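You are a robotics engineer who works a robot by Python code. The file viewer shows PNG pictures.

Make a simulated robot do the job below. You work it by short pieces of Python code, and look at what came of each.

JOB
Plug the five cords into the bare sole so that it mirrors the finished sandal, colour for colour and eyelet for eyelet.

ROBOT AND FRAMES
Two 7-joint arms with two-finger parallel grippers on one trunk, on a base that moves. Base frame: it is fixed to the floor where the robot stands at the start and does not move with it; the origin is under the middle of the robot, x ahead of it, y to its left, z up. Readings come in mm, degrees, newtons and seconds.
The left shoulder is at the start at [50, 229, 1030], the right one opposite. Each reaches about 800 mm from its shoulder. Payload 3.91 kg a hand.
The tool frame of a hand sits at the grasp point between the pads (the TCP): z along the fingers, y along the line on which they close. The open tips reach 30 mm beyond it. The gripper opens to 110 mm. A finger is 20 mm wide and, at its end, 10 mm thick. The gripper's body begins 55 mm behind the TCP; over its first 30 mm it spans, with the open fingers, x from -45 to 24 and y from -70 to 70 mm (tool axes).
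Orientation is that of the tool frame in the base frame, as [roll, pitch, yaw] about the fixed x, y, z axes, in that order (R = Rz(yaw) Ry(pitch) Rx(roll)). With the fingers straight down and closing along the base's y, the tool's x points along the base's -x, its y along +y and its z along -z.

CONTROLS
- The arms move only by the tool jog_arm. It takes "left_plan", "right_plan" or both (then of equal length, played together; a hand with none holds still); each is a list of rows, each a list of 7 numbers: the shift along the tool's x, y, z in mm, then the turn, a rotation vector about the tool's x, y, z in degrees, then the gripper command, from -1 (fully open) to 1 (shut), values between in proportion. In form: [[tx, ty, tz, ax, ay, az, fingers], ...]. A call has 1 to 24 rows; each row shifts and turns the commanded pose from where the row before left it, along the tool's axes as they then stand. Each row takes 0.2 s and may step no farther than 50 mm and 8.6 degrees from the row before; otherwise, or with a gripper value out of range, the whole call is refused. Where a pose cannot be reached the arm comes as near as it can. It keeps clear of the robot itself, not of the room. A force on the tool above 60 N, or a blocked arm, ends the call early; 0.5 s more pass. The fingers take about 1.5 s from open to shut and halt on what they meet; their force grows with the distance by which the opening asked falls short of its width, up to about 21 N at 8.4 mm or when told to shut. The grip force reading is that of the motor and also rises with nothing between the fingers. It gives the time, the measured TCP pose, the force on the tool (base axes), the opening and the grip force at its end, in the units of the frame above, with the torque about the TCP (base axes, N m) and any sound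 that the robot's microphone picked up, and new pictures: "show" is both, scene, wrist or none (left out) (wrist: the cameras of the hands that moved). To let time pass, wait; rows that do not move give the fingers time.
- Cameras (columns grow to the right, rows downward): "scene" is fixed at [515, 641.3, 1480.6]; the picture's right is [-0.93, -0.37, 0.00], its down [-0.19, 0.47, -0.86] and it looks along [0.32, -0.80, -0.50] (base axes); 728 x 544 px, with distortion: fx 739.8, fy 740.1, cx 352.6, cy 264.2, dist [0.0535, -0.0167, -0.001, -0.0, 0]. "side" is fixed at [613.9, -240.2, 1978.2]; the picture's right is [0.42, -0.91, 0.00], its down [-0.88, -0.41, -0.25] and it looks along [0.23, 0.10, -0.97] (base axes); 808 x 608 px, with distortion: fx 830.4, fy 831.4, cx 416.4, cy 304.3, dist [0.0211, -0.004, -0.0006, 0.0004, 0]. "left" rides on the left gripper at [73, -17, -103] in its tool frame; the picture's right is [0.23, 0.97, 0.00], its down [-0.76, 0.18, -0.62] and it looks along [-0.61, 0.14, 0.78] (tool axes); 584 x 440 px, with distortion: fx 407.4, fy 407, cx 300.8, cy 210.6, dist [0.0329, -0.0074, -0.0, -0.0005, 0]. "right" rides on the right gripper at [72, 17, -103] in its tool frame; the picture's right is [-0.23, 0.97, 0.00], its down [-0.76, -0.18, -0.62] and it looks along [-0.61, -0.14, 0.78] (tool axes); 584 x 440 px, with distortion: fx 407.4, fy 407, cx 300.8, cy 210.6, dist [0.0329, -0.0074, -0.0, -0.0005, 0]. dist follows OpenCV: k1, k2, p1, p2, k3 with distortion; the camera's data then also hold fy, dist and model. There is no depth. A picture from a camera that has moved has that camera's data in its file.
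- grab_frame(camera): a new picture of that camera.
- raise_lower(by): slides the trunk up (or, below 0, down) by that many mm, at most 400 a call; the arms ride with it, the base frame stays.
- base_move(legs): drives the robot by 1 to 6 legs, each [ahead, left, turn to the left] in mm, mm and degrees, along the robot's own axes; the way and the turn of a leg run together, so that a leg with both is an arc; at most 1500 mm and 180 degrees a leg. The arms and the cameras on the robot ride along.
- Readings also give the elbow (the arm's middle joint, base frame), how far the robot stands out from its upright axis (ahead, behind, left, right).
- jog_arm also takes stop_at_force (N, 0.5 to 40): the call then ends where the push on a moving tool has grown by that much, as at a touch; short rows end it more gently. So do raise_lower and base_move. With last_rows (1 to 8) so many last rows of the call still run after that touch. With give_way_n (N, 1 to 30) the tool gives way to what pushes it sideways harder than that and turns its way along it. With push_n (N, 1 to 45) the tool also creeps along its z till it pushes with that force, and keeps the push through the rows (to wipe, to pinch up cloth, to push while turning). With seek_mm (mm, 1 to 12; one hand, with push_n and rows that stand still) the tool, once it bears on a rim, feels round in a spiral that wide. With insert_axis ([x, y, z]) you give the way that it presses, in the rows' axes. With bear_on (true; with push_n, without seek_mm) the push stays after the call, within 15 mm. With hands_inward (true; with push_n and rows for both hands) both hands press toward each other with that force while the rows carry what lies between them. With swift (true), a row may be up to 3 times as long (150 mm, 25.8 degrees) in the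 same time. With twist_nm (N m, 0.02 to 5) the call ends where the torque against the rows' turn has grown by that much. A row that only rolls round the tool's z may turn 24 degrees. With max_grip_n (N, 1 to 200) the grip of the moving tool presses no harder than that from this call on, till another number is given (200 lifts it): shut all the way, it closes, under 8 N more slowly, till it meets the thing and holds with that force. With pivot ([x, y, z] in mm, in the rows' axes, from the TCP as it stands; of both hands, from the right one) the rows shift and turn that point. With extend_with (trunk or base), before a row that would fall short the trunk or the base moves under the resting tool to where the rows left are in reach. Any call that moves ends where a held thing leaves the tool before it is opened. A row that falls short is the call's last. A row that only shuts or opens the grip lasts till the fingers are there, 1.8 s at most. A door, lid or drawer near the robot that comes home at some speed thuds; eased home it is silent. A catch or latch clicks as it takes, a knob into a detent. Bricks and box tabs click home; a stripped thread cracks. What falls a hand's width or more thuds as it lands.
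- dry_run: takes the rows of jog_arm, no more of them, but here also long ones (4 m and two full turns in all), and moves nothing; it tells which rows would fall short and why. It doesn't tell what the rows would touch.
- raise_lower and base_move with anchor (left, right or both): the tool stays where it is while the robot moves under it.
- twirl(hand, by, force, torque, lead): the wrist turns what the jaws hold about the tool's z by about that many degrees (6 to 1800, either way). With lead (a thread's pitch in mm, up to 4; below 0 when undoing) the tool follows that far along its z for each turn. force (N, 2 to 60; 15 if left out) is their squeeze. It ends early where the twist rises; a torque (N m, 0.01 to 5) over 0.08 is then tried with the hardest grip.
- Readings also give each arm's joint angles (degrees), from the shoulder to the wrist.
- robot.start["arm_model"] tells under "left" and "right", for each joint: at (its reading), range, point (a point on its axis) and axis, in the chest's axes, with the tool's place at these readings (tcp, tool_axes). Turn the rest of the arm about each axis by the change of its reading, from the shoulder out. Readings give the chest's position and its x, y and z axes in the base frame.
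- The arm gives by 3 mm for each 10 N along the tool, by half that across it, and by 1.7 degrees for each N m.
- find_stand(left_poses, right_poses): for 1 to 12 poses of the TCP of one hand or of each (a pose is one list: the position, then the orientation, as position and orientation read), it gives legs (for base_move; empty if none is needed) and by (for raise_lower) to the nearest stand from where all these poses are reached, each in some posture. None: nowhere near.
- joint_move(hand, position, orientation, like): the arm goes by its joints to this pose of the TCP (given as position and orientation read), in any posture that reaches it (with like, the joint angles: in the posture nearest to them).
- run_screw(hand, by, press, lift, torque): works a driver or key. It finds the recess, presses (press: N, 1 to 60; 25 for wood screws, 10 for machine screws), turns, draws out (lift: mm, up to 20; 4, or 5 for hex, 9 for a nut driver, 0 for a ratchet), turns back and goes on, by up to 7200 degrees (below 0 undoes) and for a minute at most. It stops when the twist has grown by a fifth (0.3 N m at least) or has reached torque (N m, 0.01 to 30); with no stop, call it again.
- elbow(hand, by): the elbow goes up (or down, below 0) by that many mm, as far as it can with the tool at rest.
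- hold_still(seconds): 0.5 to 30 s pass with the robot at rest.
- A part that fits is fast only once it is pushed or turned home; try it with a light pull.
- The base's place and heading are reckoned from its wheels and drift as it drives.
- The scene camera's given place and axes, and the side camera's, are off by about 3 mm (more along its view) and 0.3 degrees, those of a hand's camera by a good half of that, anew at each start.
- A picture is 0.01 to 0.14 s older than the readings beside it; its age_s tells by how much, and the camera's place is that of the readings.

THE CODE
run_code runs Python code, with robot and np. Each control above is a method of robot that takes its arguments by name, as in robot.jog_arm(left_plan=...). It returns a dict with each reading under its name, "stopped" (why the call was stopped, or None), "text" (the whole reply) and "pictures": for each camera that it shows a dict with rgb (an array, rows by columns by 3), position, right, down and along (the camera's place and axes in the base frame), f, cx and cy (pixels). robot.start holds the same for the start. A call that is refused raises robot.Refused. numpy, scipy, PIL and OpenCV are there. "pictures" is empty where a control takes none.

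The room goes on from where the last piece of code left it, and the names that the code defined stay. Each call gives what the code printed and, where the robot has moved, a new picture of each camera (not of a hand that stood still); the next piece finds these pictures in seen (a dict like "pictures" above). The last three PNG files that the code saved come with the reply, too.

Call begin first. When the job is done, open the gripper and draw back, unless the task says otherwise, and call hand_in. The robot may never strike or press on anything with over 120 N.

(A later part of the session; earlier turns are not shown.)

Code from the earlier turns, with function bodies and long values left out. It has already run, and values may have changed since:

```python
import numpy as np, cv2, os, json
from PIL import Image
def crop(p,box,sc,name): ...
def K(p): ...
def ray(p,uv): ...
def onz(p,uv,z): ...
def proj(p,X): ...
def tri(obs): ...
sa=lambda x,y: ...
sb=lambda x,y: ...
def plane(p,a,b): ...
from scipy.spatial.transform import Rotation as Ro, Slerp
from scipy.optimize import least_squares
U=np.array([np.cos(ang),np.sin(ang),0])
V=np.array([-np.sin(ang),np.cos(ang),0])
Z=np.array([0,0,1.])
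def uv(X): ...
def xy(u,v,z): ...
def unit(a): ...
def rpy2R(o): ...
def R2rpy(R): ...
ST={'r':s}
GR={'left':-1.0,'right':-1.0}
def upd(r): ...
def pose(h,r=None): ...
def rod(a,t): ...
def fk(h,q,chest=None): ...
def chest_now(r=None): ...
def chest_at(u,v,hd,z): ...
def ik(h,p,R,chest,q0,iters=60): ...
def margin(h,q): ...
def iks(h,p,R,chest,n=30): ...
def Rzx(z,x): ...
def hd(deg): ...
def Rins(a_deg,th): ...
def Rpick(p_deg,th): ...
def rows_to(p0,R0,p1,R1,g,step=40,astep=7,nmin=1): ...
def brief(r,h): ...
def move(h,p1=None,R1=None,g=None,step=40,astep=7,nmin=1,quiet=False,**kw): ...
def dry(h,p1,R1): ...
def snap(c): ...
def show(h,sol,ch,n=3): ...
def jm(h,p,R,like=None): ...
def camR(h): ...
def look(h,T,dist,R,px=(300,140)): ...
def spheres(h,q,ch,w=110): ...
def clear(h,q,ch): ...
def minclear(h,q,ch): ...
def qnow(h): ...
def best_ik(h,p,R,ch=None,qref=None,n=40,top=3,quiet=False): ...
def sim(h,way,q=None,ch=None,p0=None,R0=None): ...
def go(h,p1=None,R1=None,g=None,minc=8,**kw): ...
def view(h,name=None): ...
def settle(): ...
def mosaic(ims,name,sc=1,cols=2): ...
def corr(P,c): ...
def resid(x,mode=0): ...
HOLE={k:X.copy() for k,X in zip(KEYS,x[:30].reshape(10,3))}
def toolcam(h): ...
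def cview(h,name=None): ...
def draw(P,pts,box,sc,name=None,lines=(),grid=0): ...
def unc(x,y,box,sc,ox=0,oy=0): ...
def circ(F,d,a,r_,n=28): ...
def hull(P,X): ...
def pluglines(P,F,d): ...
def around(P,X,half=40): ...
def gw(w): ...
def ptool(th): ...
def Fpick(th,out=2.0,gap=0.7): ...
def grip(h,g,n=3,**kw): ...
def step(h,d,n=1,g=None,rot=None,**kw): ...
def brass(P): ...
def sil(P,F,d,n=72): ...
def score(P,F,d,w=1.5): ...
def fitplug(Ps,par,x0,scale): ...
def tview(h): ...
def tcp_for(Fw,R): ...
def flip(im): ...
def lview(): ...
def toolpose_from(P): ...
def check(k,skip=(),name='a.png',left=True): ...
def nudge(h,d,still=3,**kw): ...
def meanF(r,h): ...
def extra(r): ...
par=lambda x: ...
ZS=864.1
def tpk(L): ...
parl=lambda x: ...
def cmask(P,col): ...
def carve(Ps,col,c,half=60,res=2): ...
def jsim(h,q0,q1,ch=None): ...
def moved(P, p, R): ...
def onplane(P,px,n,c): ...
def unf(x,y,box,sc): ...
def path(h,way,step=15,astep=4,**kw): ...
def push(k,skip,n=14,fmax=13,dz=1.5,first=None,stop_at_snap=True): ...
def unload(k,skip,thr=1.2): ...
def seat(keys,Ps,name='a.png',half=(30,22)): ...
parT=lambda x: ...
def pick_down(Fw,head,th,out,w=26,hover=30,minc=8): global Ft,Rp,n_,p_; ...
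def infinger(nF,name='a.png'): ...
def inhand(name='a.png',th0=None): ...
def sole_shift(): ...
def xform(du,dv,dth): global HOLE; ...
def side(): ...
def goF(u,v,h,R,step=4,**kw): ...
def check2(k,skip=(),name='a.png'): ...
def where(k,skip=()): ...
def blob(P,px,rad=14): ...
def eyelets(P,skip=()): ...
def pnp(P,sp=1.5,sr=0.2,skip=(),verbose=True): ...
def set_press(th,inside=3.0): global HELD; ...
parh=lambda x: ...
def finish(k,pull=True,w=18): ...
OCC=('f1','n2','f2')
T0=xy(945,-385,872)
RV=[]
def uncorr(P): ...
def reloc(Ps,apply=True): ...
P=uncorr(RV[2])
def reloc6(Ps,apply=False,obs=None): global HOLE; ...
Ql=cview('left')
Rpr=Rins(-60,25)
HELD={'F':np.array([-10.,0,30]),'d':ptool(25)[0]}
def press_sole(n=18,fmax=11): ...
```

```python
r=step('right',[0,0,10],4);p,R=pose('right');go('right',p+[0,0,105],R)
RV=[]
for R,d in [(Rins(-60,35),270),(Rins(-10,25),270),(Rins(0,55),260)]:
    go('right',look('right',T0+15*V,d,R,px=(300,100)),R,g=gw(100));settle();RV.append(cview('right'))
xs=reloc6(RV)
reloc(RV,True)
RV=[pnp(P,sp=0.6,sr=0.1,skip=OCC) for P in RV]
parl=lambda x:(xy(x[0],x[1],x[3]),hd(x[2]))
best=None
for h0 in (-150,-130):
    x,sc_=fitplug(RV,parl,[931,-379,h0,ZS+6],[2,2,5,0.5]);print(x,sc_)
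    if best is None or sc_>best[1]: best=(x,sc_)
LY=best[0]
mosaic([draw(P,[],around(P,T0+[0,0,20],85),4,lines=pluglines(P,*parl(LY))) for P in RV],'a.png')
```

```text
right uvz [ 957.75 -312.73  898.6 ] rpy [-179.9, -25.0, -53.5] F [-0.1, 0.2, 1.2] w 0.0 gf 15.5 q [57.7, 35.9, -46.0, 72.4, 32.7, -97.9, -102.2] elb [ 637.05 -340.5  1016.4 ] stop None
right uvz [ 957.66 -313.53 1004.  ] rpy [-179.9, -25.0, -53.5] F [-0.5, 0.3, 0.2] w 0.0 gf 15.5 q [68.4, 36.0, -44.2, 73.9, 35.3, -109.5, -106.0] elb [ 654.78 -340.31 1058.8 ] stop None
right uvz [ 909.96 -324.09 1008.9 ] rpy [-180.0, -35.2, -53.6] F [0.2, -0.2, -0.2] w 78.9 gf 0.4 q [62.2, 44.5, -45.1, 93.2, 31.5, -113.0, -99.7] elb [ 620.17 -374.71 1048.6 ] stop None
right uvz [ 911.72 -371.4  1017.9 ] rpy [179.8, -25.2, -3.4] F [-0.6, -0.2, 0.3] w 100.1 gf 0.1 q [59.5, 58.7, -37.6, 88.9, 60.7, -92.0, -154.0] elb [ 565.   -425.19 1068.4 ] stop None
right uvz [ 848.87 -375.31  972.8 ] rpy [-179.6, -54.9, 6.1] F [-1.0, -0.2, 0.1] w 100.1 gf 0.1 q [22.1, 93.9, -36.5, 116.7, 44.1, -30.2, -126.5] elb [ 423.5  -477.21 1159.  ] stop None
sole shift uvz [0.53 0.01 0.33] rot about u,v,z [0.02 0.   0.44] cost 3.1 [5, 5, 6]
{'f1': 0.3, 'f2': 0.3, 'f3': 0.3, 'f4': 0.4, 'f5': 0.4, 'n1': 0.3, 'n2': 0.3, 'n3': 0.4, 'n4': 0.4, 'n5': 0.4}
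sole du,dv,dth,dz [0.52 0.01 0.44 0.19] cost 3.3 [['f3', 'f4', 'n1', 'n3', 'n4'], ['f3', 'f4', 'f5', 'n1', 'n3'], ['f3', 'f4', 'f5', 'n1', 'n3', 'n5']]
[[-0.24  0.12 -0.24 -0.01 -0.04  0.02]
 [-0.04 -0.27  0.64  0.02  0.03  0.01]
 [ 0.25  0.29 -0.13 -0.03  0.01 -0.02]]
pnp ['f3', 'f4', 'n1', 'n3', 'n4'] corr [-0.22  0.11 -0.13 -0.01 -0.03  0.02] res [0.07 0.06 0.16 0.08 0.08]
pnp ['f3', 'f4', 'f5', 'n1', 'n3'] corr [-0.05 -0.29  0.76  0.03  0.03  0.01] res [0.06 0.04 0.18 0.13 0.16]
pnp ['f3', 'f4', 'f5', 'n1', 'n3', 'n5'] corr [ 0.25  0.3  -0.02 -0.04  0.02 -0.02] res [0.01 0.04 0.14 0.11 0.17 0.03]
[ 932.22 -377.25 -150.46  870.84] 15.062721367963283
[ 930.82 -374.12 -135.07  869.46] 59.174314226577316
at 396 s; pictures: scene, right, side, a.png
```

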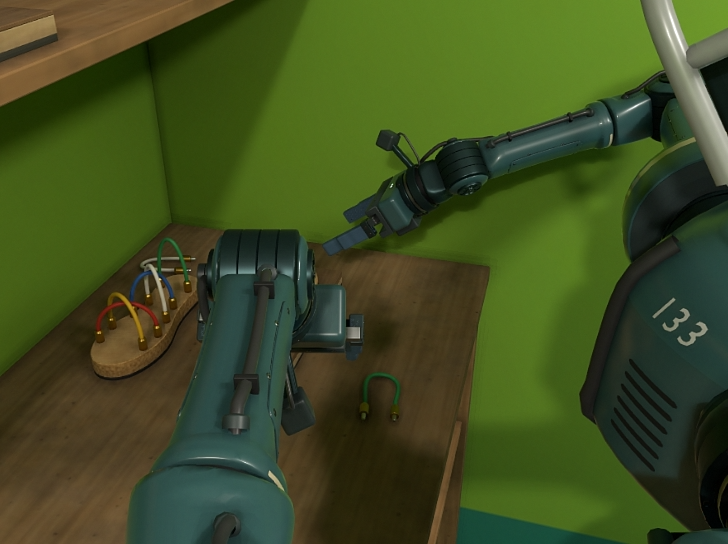

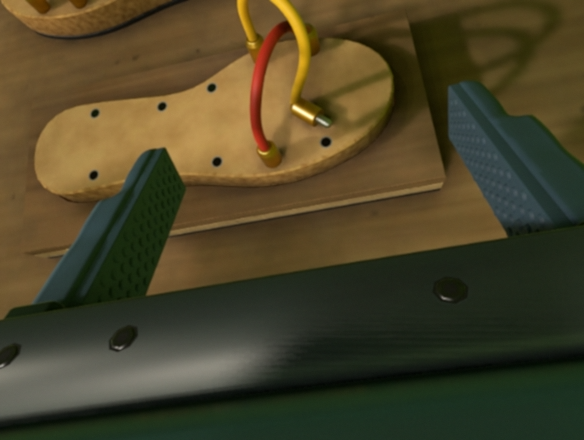

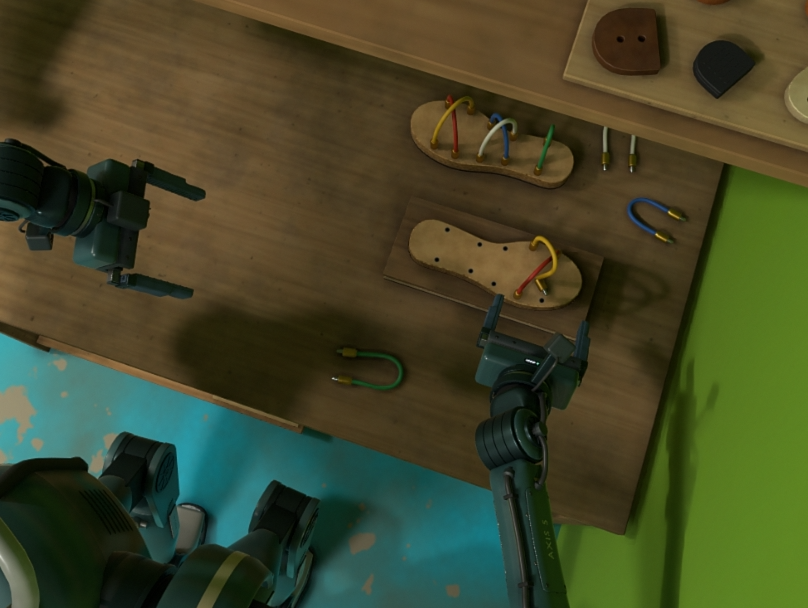

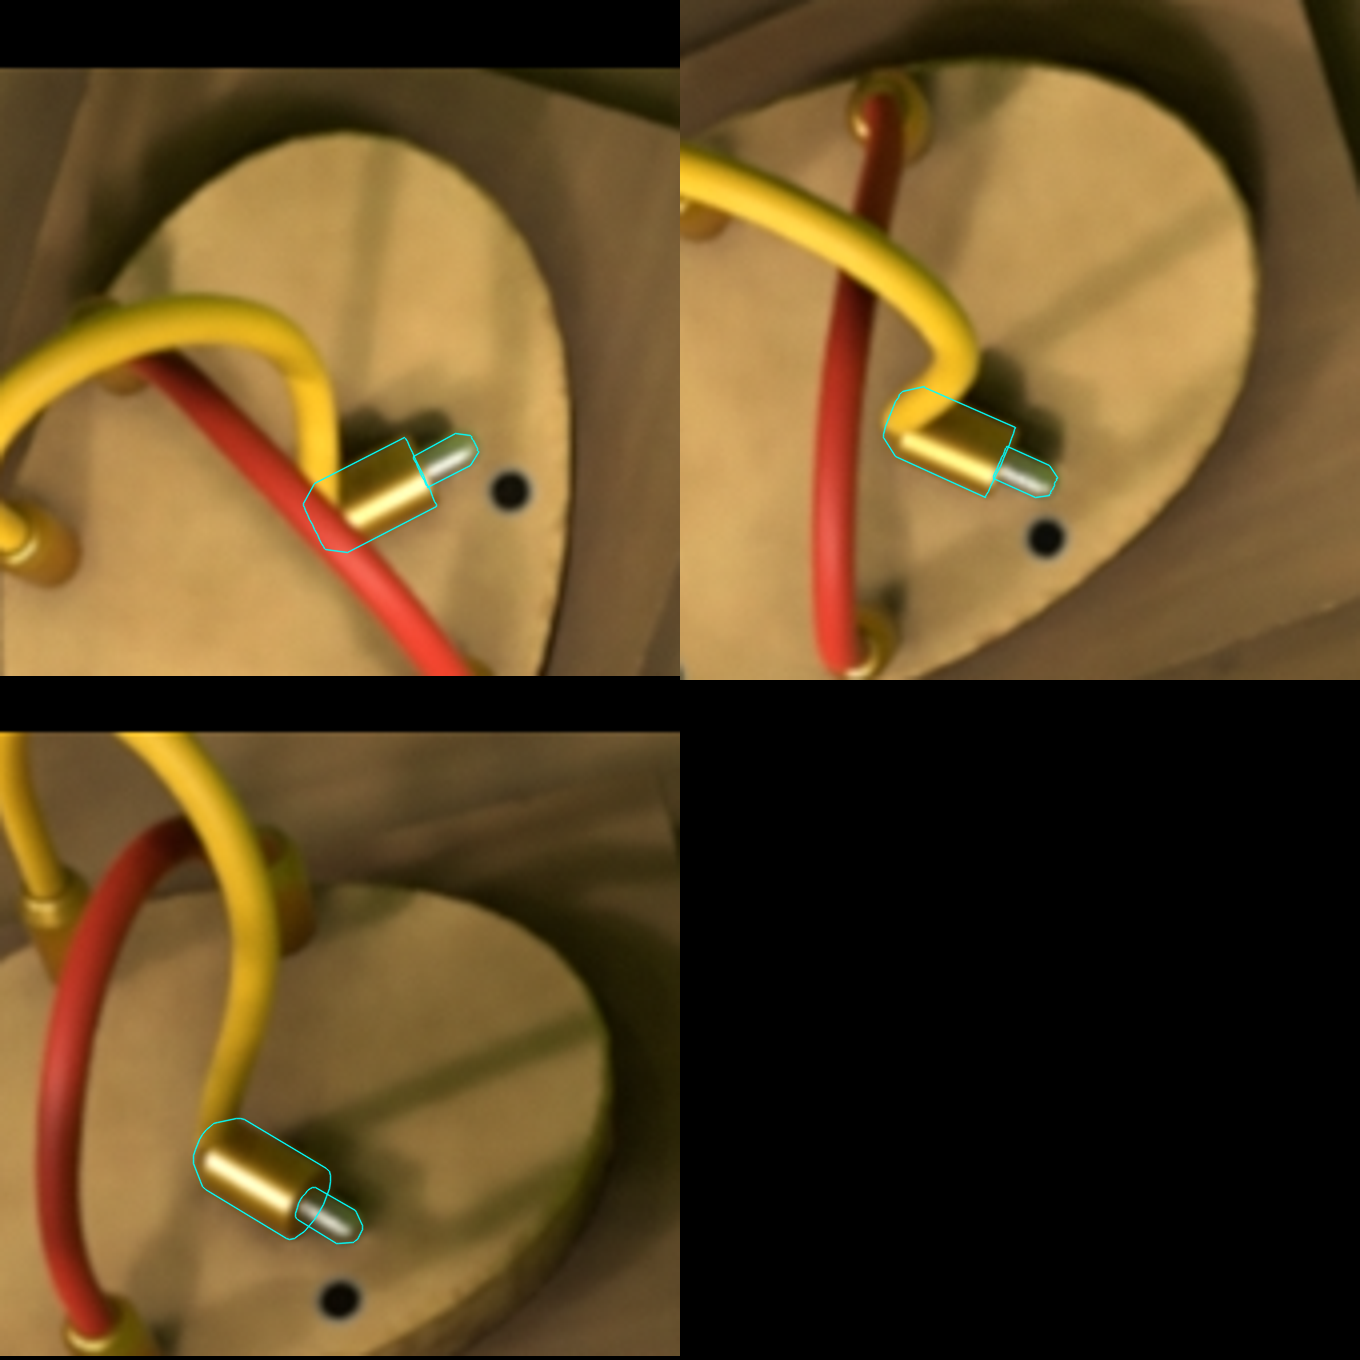

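```python
def cmask(P,col):
    a=P['rgb'].astype(float);R_,G_,B_=a[...,0],a[...,1],a[...,2]
    return {'red':(R_>2.0*G_)&(R_>50),'green':(G_>1.5*R_)&(G_>1.25*B_)&(B_>0.25*G_)&(G_>45),'blue':(B_>1.5*R_)&(B_>1.15*G_)&(B_>60),
            'yellow':(B_<0.33*G_)&(G_>0.66*R_)&(R_>110),'white':(B_>0.6*G_)&(G_>0.9*R_)&(G_>100)}[col]
def carve(Ps,col,c,half=60,res=2,need=None):
    g=np.arange(-half,half+1,res);G=np.stack(np.meshgrid(g,g,np.arange(14,116,res),indexing='ij'),-1).reshape(-1,3)
    X=np.array([c[0],c[1],ZS])+G[:,:1]*U+G[:,1:2]*V+G[:,2:]*Z;hit=np.zeros(len(X));vis=np.zeros(len(X))
    for P in Ps:
        q=np.round(proj(P,X)).astype(int);m=cmask(P,col);ok=(q[:,0]>=0)&(q[:,1]>=0)&(q[:,0]<m.shape[1])&(q[:,1]<m.shape[0])
        vis+=ok;hit[ok]+=m[q[ok,1],q[ok,0]]
    return X[(hit==vis)&(vis>=(need or len(Ps)))]
Ql=pnp(cview('left'),sp=0.8,sr=0.15,skip=OCC)
go('right',look('right',T0+[0,0,40],270,Rins(-5,70),px=(300,110)),Rins(-5,70));settle();RV.append(pnp(cview('right'),sp=0.6,sr=0.1,skip=OCC))
Fl=xy(LY[0],LY[1],ZS+6)
def relplot(sets,Fl,head,name):
    im=np.full((560,1120,3),255,np.uint8);a=hd(head);l=hd(head+90)
    for X,col in sets:
        for x in X:
            d=x-Fl;cv2.circle(im,(int(280-4*(d@a)),int(520-4*(x[2]-ZS))),3,col,-1);cv2.circle(im,(int(840+4*(d@l)),int(520-4*(x[2]-ZS))),3,col,-1)
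    for t in range(-60,61,10):
        for x0 in (280,840): cv2.line(im,(x0+4*t,0),(x0+4*t,520),(200,200,200) if t else (0,0,0),1);cv2.putText(im,str(t),(x0+4*t-10,540),0,0.4,(0,0,0))
    for z in range(0,121,10): cv2.line(im,(0,520-4*z),(1120,520-4*z),(200,200,200),1);cv2.putText(im,str(z),(545,520-4*z),0,0.4,(0,0,0))
    cv2.putText(im,'behind front face ->',(20,20),0,0.5,(0,0,0));cv2.putText(im,'to the left of the pin direction (tool +y) ->',(600,20),0,0.5,(0,0,0));Image.fromarray(im).save(name)
relplot([(carve(RV,'red',T0,need=3),(220,0,0)),(carve(RV,'yellow',T0,need=3),(220,180,0))],Fl,LY[2],'a.png')
TH=84;Rp=Rpick(LY[2],TH);pp=Fl-Rp@Fpick(TH,1.0)
best_ik('right',pp,Rp,n=60,top=4)
HELD={'F':Fpick(TH,1.0),'d':ptool(TH)[0]};best_ik('right',tcp_for(HOLE['n1']+[0,0,3],Rins(25,TH)),Rins(25,TH),n=60,top=4);
```

```text
pnp ['f5', 'n3', 'n4', 'n5'] corr [-0.12 -0.26 -0.24  0.05 -0.04 -0.07] res [0.19 0.18 0.17 0.19]
right uvz [ 824.45 -383.8   994.7 ] rpy [179.5, -69.7, 2.0] F [0.5, -0.9, -0.4] w 100.1 gf 0.1 q [33.6, 100.9, -57.2, 124.6, -6.4, -30.2, -76.9] elb [ 392.77 -476.63 1186.9 ] stop None
pnp ['f3', 'f5', 'n1', 'n3'] corr [-0.42  0.17  0.17 -0.03 -0.04  0.01] res [0.02 0.05 0.2  0.17]
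  n sol 25
     [  93.3    39.72 -113.13   47.13  -77.42   81.13  -39.66] mg 34 (72, 'sandal', 'cam') elb [ 660.92 -354.03 1148.96]
     [  92.95   39.76 -112.32   47.    -78.02   81.41  -39.67] mg 34 (72, 'sandal', 'cam') elb [ 660.87 -354.13 1147.71]
     [  92.72   39.85 -111.71   47.02  -78.49   81.6   -39.62] mg 33 (72, 'sandal', 'cam') elb [ 660.67 -354.43 1146.88]
     [  77.5    40.45  -74.25   47.   -105.92   93.6   -40.08] mg 21 (72, 'sandal', 'cam') elb [ 654.35 -356.47 1093.98]
  n sol 38
     [  13.66   70.43  -37.8    79.81   20.71   29.35 -133.44] mg 39 (24, 'table', 'body') elb [ 452.46 -456.63 1033.99]
     [  19.29   72.45  -46.46   79.84   28.41   30.5  -138.58] mg 33 (24, 'table', 'body') elb [ 458.28 -459.89 1045.64]
     [  19.48   72.48  -46.71   79.82   28.54   30.53 -138.65] mg 33 (24, 'table', 'body') elb [ 458.51 -459.93 1045.87]
     [  19.78   72.54  -47.13   79.81   28.85   30.59 -138.85] mg 33 (24, 'table', 'body') elb [ 458.84 -460.01 1046.28]
at 398 s; pictures: scene, right, side, a.png
```

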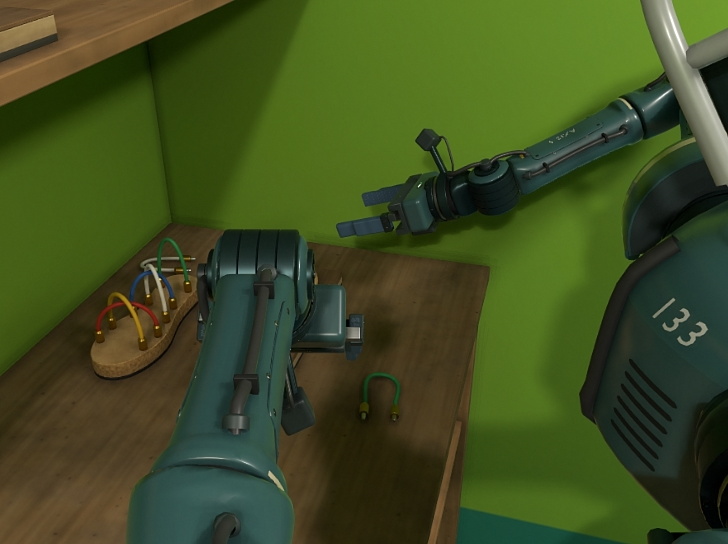

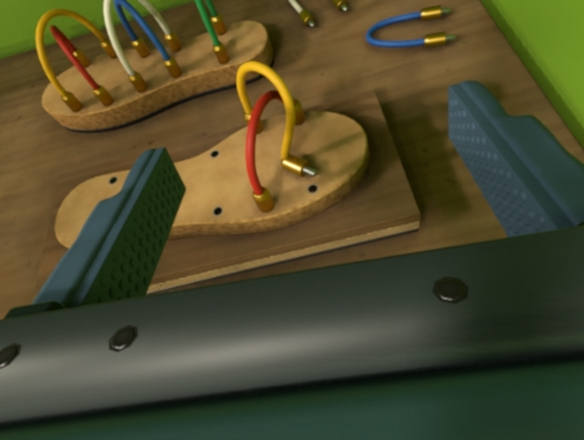

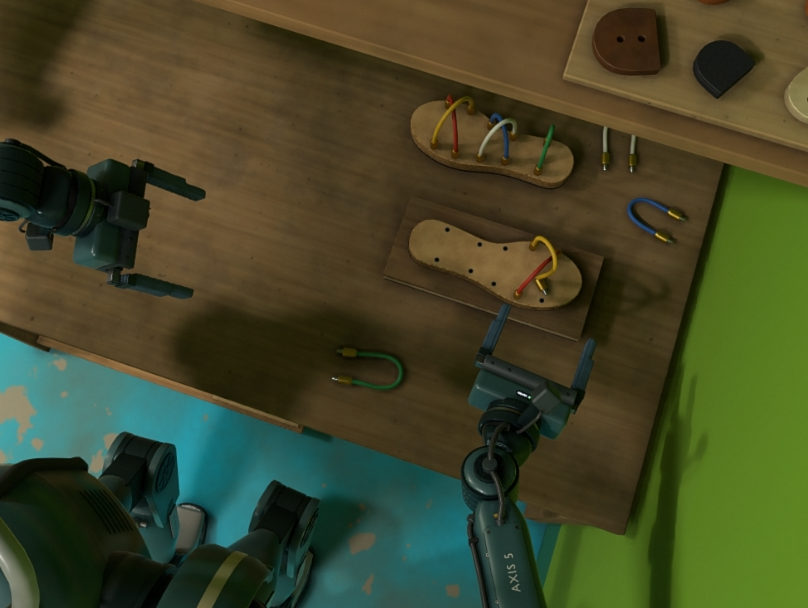

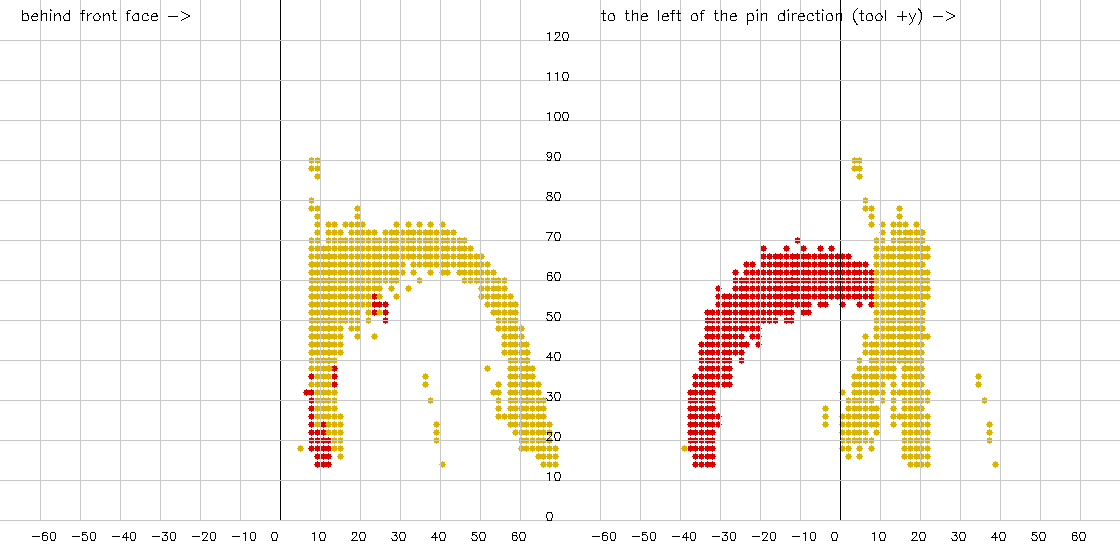

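```python
pw=xy(835,-375,1000);Rw=Rins(8,50)
go('right',pw,Rw,g=gw(32))
qa=qnow('right');qb,e=ik('right',pw,Rw,chest_now(),[90,90,-108,117,-115,30,35]);print(qa,qb,e,jsim('right',qa,qb))
w=jsim('right',qa,qb)
assert w[0][0]>10 and w[1][2]>930
jm('right',pw,Rw,qb)
a=hd(LY[2]);l=hd(LY[2]+90);p_,n_=ptool(TH);Ft=Fpick(TH,1.0)
p1=pp+26*a+6*l
way=[(xy(870,-385,1020),Rins(25,20)),(p1+[0,0,100],Rp),(p1+[0,0,2.5],Rp)]
print(sim('right',way))
go('right',*way[0]);go('right',*way[1]);go('right',p1+[0,0,30],Rp,step=12);settle()
P=pnp(cview('right'),sp=0.6,sr=0.1,skip=OCC);draw(P,[],(150,0,450,260),3.5,'a.png',lines=pluglines(P,Fl,a));
```

```text
right uvz [ 834.94 -373.92 1000.9 ] rpy [-180.0, -50.0, 14.6] F [-0.1, 0.5, 0.0] w 31.5 gf 0.0 q [-8.2, 123.5, -20.5, 115.4, 52.9, -4.2, -116.5] elb [ 454.62 -431.14 1300.7 ] stop None
[  -8.2  123.5  -20.5  115.4   52.9   -4.2 -116.5] [  97.53   94.93 -100.63  115.35 -106.69   39.02   19.4 ] 0.2768480080018878 ((26, 'wall', 'elbow'), array([ 815.11, -386.42,  971.48]), array([ 857.73, -347.15, 1028.75]))
right uvz [ 835.1  -374.24  999.2 ] rpy [-179.7, -50.1, 14.3] F [-0.8, -0.4, 0.4] w 31.5 gf 0.1 q [79.3, 94.9, -82.4, 115.2, -104.9, 38.2, 19.2] elb [ 405.32 -477.75 1140.3 ] stop None
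(array([ 83.  ,  45.23, -85.93,  49.86, -97.08,  90.7 , -40.68]), np.float64(0.05620353970777176), np.float64(13.539579591517438), (28, 'wall', 'elbow'))
right uvz [ 870.25 -384.69 1021.1 ] rpy [180.0, -19.8, 31.5] F [0.1, 0.0, -0.5] w 31.5 gf 0.1 q [89.1, 72.8, -78.2, 86.3, -86.9, 81.5, -11.9] elb [ 520.35 -458.45 1143.5 ] stop None
right uvz [ 924.8  -388.19  994.9 ] rpy [180.0, 6.2, 51.2] F [-0.1, -1.0, -0.3] w 31.5 gf 0.1 q [93.0, 45.7, -86.1, 51.0, -96.2, 100.6, -40.4] elb [ 641.07 -375.89 1152.9 ] stop None
right uvz [ 927.64 -386.19  926.1 ] rpy [179.7, 6.1, 51.6] F [0.2, 0.4, 0.0] w 31.5 gf 0.0 q [85.8, 45.5, -86.6, 50.8, -96.5, 92.9, -40.3] elb [ 641.52 -377.25 1125.7 ] stop None
no eyelets
at 408 s; pictures: scene, right, side, a.png
```

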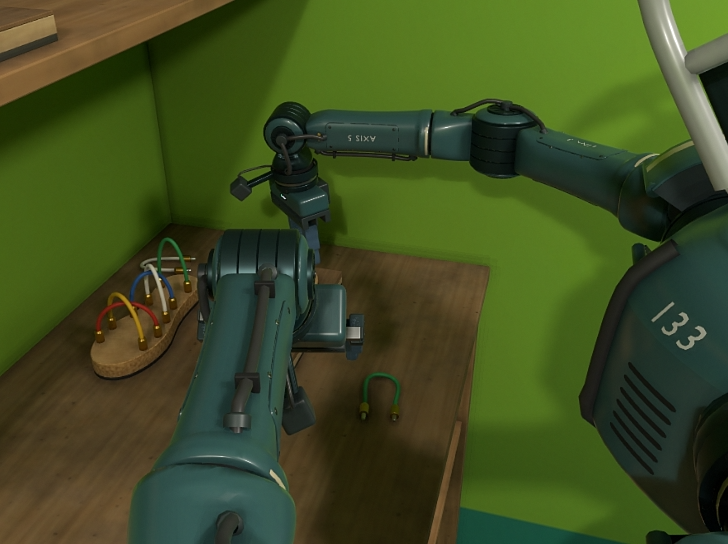

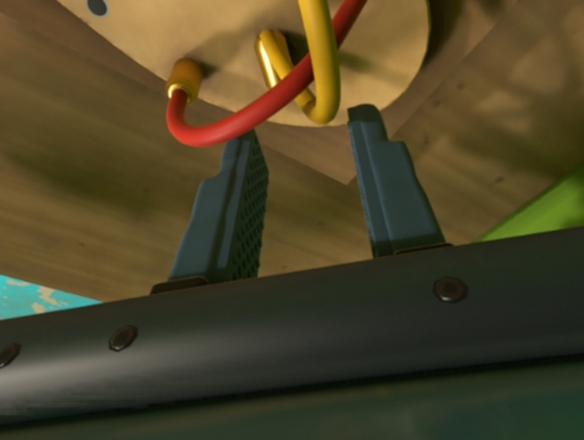

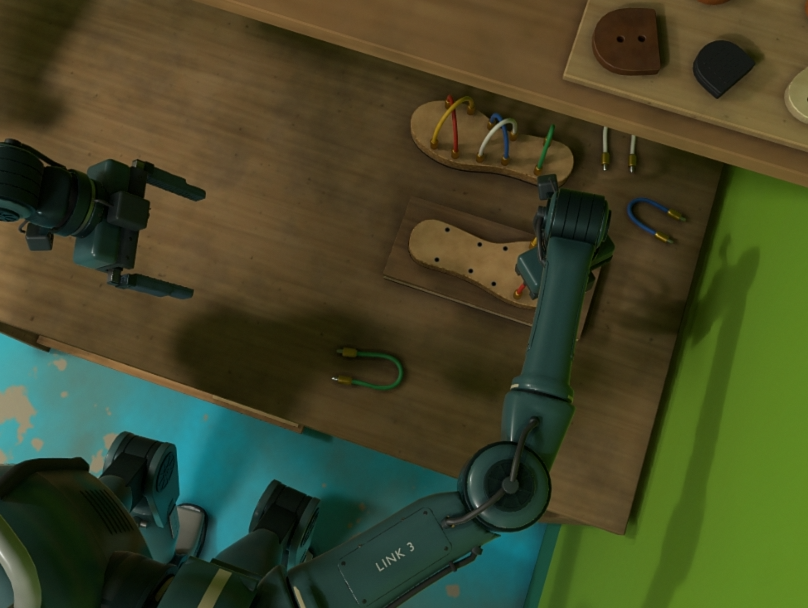

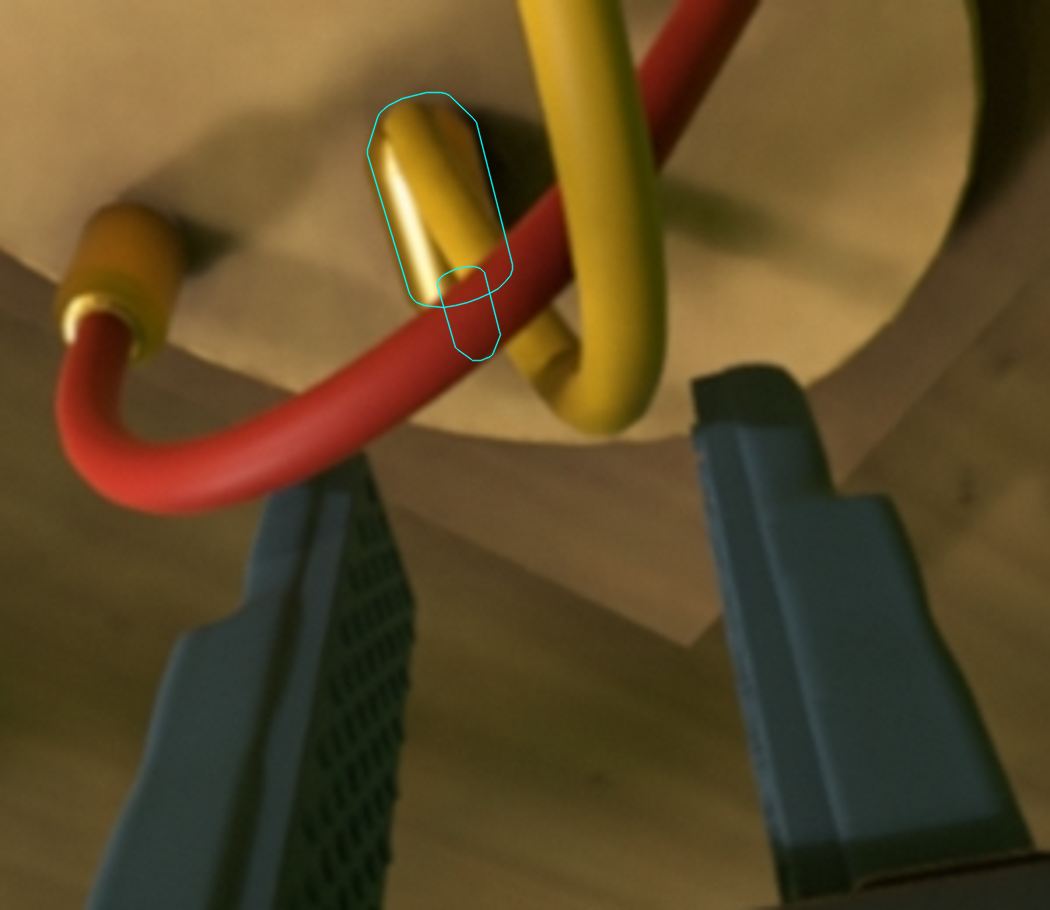

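```python
go('right',p1+[0,0,2.5],Rp,step=6,stop_at_force=3);settle();ims=[]
def shot():
    P=pnp(cview('right'),sp=0.6,sr=0.1,skip=OCC,verbose=False);pc,Rc=toolpose_from(P);e=Rc.T@(Fl-pc)
    print('F: axial %.1f lateral %.1f n %.1f'%(e@p_,e[1],e@n_),'want %.1f 0 %.1f'%(Ft@p_,Ft@n_),P['n'],uv(ST['r']['right_force']))
    ims.append(draw(P,[],(170,20,430,260),2.6,lines=pluglines(P,Fl,a)));return e
shot()
for i in range(3):
    r=step('right',-26/3*a,3,stop_at_force=3);settle();e=shot()
    if r['stopped']: break
mosaic(ims,'a.png')
```

```text
right uvz [ 928.05 -387.05  898.8 ] rpy [-179.7, 5.6, 51.6] F [0.4, 0.6, -0.5] w 31.5 gf 0.1 q [82.9, 44.8, -86.7, 49.0, -96.3, 89.9, -41.2] elb [ 642.26 -376.02 1114.2 ] stop None
F: axial -10.7 lateral -7.6 n 28.7 want 14.1 0 25.6 1 [-0.47 -0.55 -0.9 ]
right uvz [ 933.97 -382.79  898.  ] rpy [-179.7, 5.7, 51.6] F [0.4, 0.1, -0.6] w 31.5 gf 0.0 q [83.0, 43.1, -86.7, 46.9, -96.3, 89.9, -41.6] elb [ 648.87 -367.52 1111.6 ] stop None
F: axial -2.9 lateral -8.3 n 28.5 want 14.1 0 25.6 1 [-0.35  0.44  0.3 ]
right uvz [ 940.45 -375.38  897.3 ] rpy [-179.7, 5.7, 51.6] F [-0.2, 0.5, 0.5] w 31.5 gf 0.0 q [83.1, 41.4, -86.7, 45.3, -96.4, 90.0, -41.6] elb [ 651.71 -359.39 1109.7 ] stop None
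F: axial 6.3 lateral -7.3 n 28.2 want 14.1 0 25.6 1 [-0.02 -0.2  -0.5 ]
right uvz [ 945.24 -367.77  898.5 ] rpy [-179.7, 5.6, 51.6] F [0.1, -0.5, -0.6] w 31.5 gf 0.0 q [83.2, 39.6, -86.7, 43.3, -96.5, 90.0, -41.8] elb [ 660.29 -351.2  1113.6 ] stop None
F: axial 15.4 lateral -6.8 n 28.0 want 14.1 0 25.6 2 [-0.28  0.23  0.1 ]
at 415 s; pictures: scene, right, side, a.png
```

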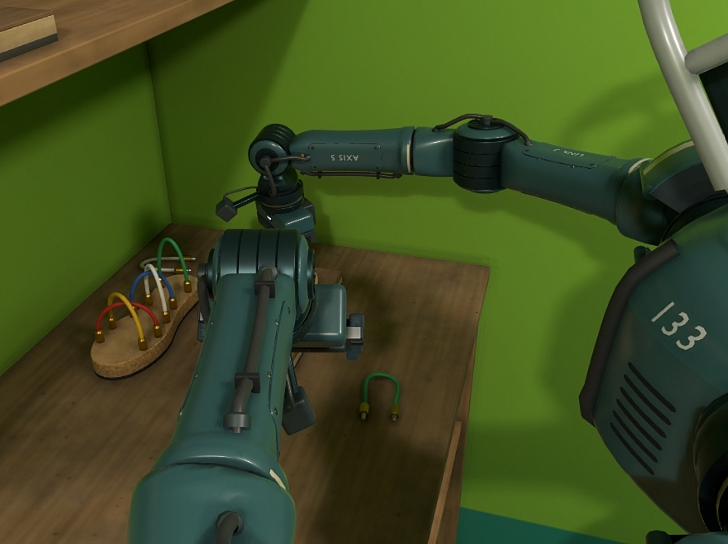

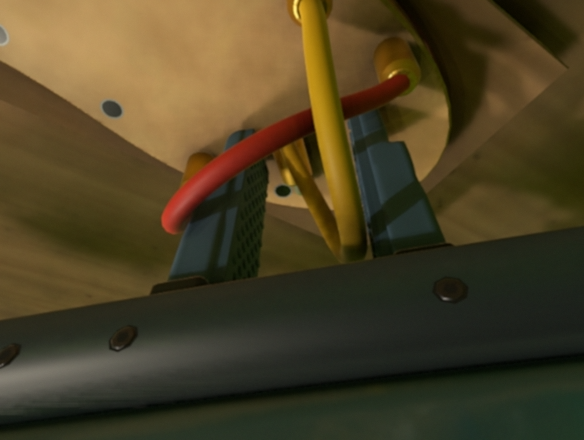

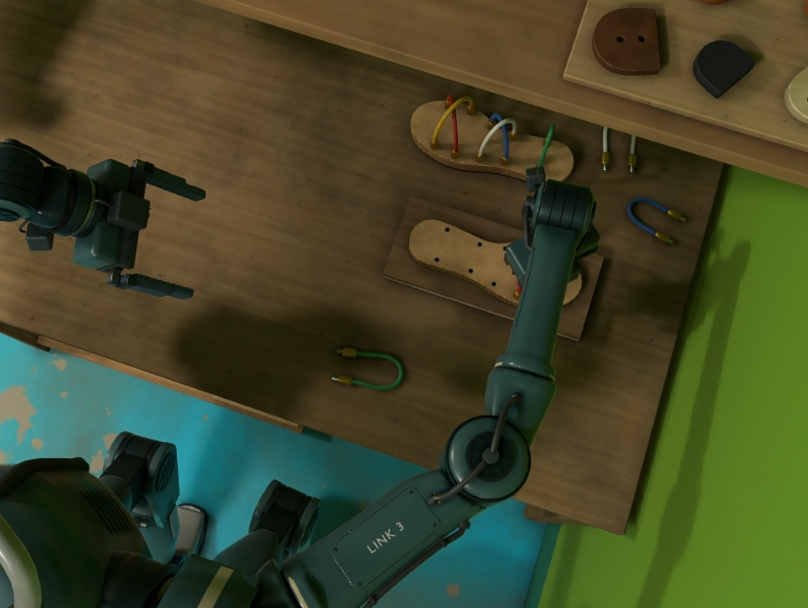

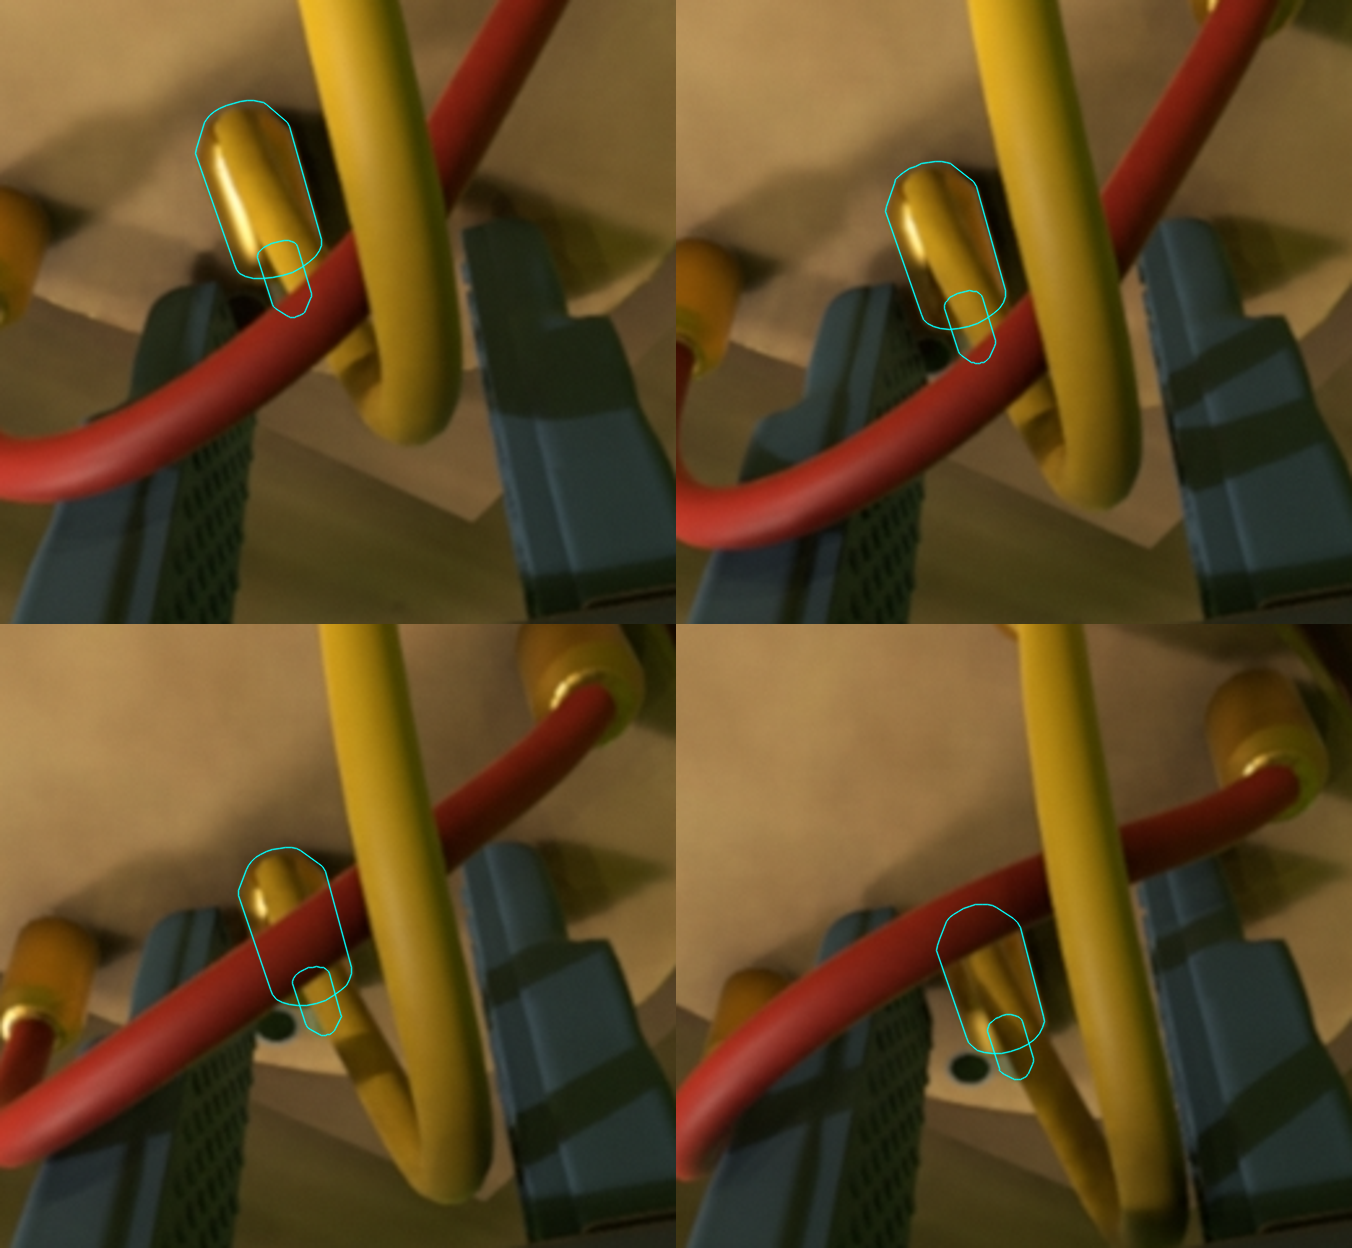

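```python
ims=[]
r=step('right',-4.0*l+0.8*a,3,g=gw(21));grip('right',gw(21),2);e=shot()
p,R=pose('right');d=R@np.array([0,e[1],0])+(e@p_-Ft@p_)*a-(e@n_-Ft@n_)*Z*0.9
r=nudge('right',d);print(meanF(r,'right'));e=shot()
HELD={'F':np.array([e[0],0,e[2]]),'d':p_.copy()}
r=grip('right',1.0,4);Pa=tview('right')
r=step('right',[0,0,5],3);settle();Pb=tview('right')
r=step('right',10*a+[0,0,14],5);settle();Pc=tview('right')
mosaic(ims+[draw(Q,[],(230,80,390,230),4.2,lines=pluglines(Q,HELD['F'],HELD['d'])) for Q in (Pa,Pb,Pc)],'a.png',cols=3,sc=0.8)
```

```text
right uvz [ 944.7 -367.2  898.4] rpy [-179.7, 5.6, 51.7] F [0.2, -0.8, 0.6] w 21.0 gf 0.1 q [83.1, 40.3, -86.7, 45.0, -96.5, 90.0, -40.8] elb [ 660.54 -355.16 1111.4 ] stop None
right uvz [ 944.58 -367.39  898.3 ] rpy [-179.7, 5.6, 51.6] F [-0.1, -0.5, 0.8] w 21.0 gf 0.0 q [83.1, 40.3, -86.7, 45.0, -96.5, 90.1, -40.8] elb [ 660.54 -355.16 1111.4 ] stop None
F: axial 14.9 lateral -3.9 n 28.3 want 14.1 0 25.6 1 [-0.16 -0.49  0.8 ]
[ 0.09 -0.17  0.34]
F: axial 13.6 lateral 0.9 n 24.9 want 14.1 0 25.6 1 [-0.29 -0.77 -0.4 ]
right uvz [ 939.32 -364.07  895.6 ] rpy [-179.7, 5.6, 51.6] F [-0.2, 0.0, -0.2] w 10.8 gf 21.3 q [82.7, 41.5, -86.7, 47.5, -96.4, 89.8, -39.4] elb [ 652.91 -363.85 1109.9 ] stop None
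right uvz [ 938.34 -363.86  899.5 ] rpy [-179.7, 5.6, 51.6] F [0.7, -0.5, -0.1] w 10.8 gf 21.1 q [83.2, 41.7, -86.6, 47.9, -96.4, 90.3, -39.2] elb [ 653.47 -361.6  1113.7 ] stop None
right uvz [ 929.88 -370.95  915.2 ] rpy [-179.7, 5.6, 51.6] F [0.3, 0.7, -0.3] w 10.8 gf 20.9 q [84.5, 44.3, -86.3, 51.1, -96.3, 92.0, -38.7] elb [ 642.92 -374.69 1119.5 ] stop None
at 422 s; pictures: scene, right, side, a.png
```

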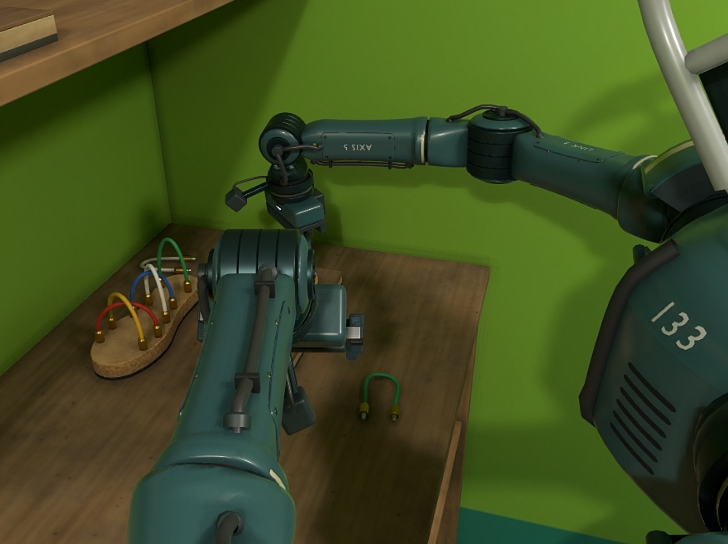

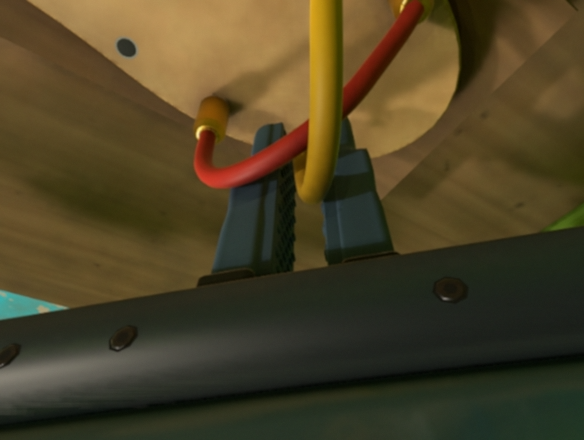

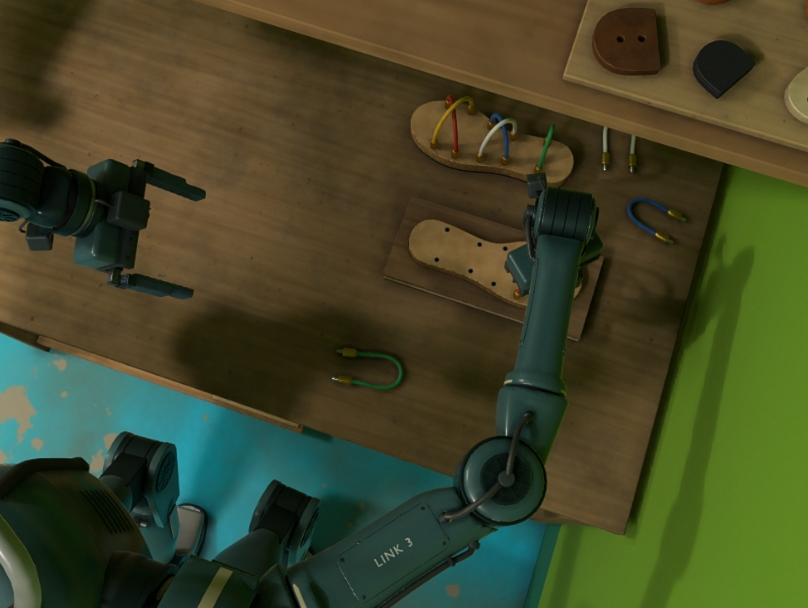

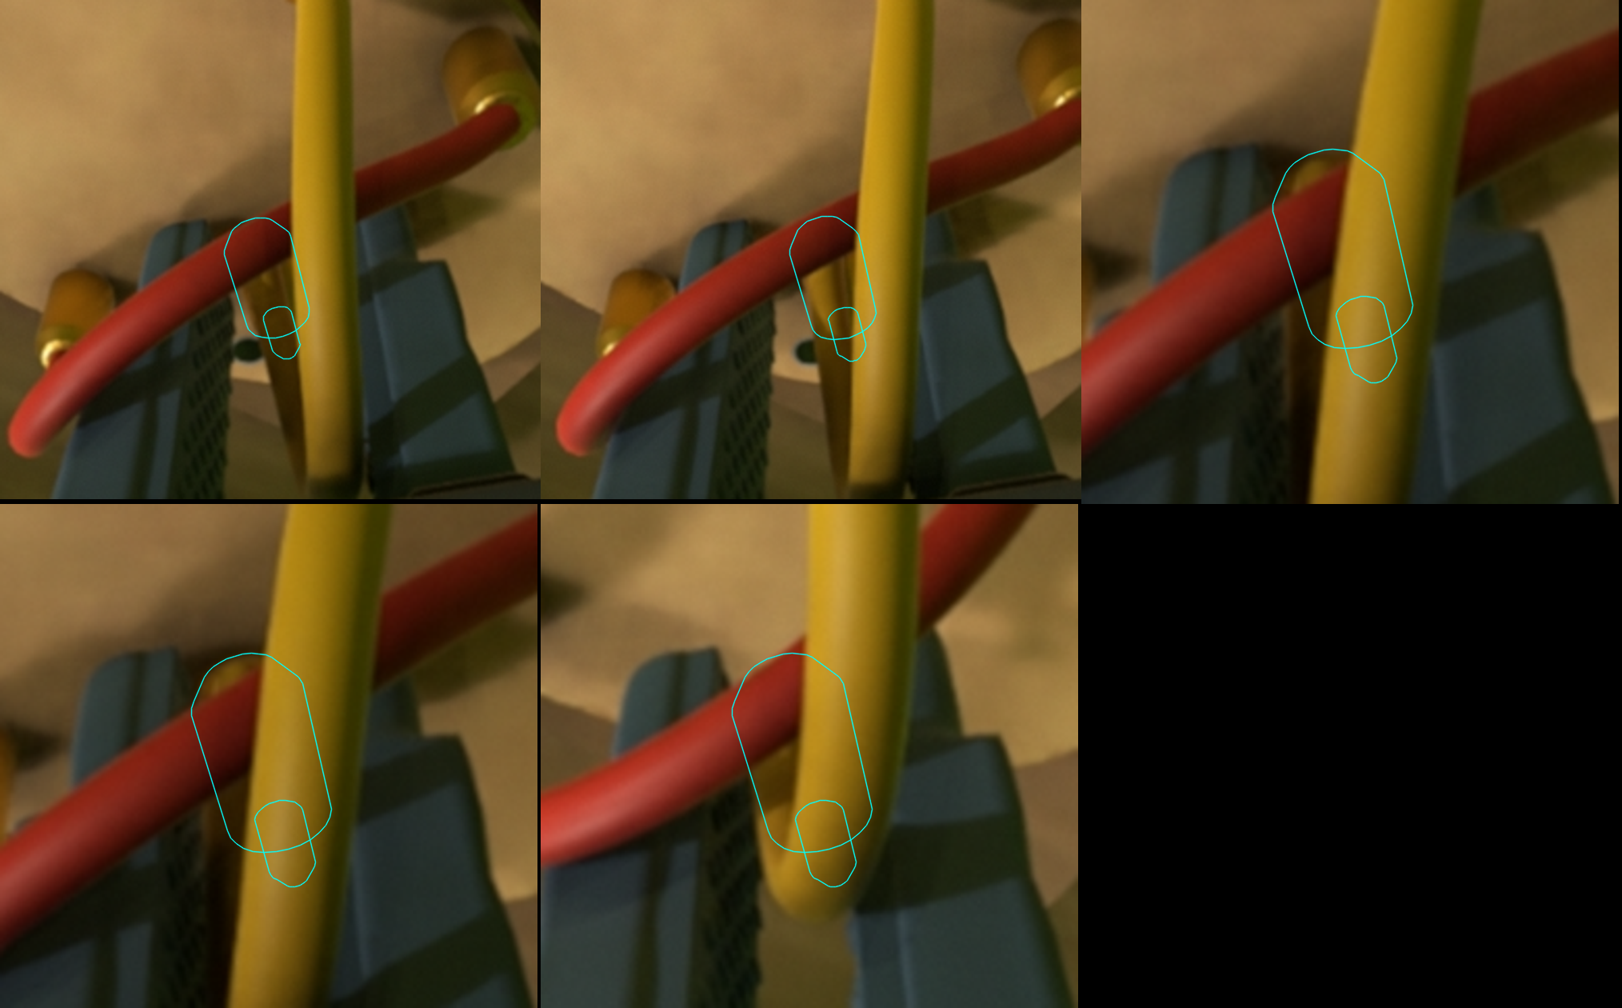

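```python
def arc(Fe,Re,n=12,lift=0):
    p0,R0=pose('right');F0=p0+R0@HELD['F'];sl=Slerp([0,1],Ro.from_matrix([R0,Re]));way=[]
    for t in np.linspace(0,1,n+1)[1:]:
        R=sl(t).as_matrix();way.append((tcp_for(F0+(Fe-F0)*t+[0,0,lift*np.sin(np.pi*t)],R),R))
    return way
def drypath(h,way):
    p0,R0=pose(h);rows=[]
    for p1,R1 in way: rows+=rows_to(p0,R0,p1,R1,GR[h],100,20);p0,R0=p1,R1
    return robot.dry_run(**{h+'_plan':rows})['text']
Ri=Rins(22,TH);way=arc(HOLE['n1']+[0,0,26],Ri)
print(sim('right',way),drypath('right',way))
RL=Rpick(-90,45);pl=look('left',HOLE['n1']+[0,0,15],355,RL,px=(300,135));print(uv(pl),sim('left',[(pl,RL)]))
for j in range(3):
    r=path('right',way[4*j:4*j+4],stop_at_force=5)
    if r['stopped'] or r['right_width']<9.5: break
go('left',pl,RL);settle()
PLft=pnp(cview('left'),sp=0.8,sr=0.15,skip=OCC)
e=check('n1',skip=OCC)
```

```text
(array([   3.42,   69.18,  -21.9 ,   86.  ,   11.97,   21.82, -126.5 ]), np.float64(0.18326555231037153), np.float64(25.83758394137425), (28, 'sole', 'body')) every row is in reach
[ 895.88 -164.49  964.75] (array([ 83.95, -10.94, -87.63,  45.1 , 112.87, -52.41, -44.21]), np.float64(0.1668388168741925), np.float64(12.061855201088422), (129, 'shelf', 'wrist'))
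right uvz [ 918.62 -378.83  919.5 ] rpy [175.5, -24.0, 46.0] F [0.0, 0.4, -0.7] w 10.8 gf 21.4 q [74.4, 65.7, -76.5, 75.9, -87.2, 64.6, -31.5] elb [ 550.75 -445.11 1107.  ] stop None
right uvz [ 904.22 -382.42  912.4 ] rpy [173.3, -53.8, 41.5] F [-0.1, 0.3, 0.0] w 10.8 gf 21.0 q [55.2, 79.0, -70.1, 87.1, -60.1, 27.4, -49.0] elb [ 476.59 -468.87 1099.3 ] stop None
right uvz [ 894.34 -387.03  902.7 ] rpy [179.2, -84.2, 28.9] F [-0.5, 0.2, 0.7] w 10.8 gf 20.7 q [2.8, 69.0, -20.9, 86.4, 12.0, 21.4, -126.6] elb [ 433.97 -454.25 1021.2 ] stop None
left uvz [ 890.51 -164.47  964.4 ] rpy [179.8, 44.8, 96.2] F [0.1, -0.3, -0.2] w 110.2 gf 0.0 q [84.0, -10.3, -87.0, 47.1, 111.3, -52.6, -42.6] elb [ 716.67  210.83 1105.4 ] stop None
pnp ['f3', 'f4', 'f5', 'n3', 'n4', 'n5'] corr [ 0.31  0.35 -0.63 -0.04 -0.09 -0.03] res [0.07 0.01 0.16 0.25 0.15 0.29]
pnp ['f3', 'f4', 'f5', 'n3', 'n4', 'n5'] corr [-0.48 -0.02  0.75 -0.04 -0.03 -0.05] res [0.08 0.11 0.22 0.13 0.01 0.35]
tip-hole uvz: by camera [ 1.09 -0.46 15.93] by reading [ 1.34 -1.08 16.06] axis [ 0. -0. -1.]
at 430 s; pictures: scene, right, left, side, a.png
```

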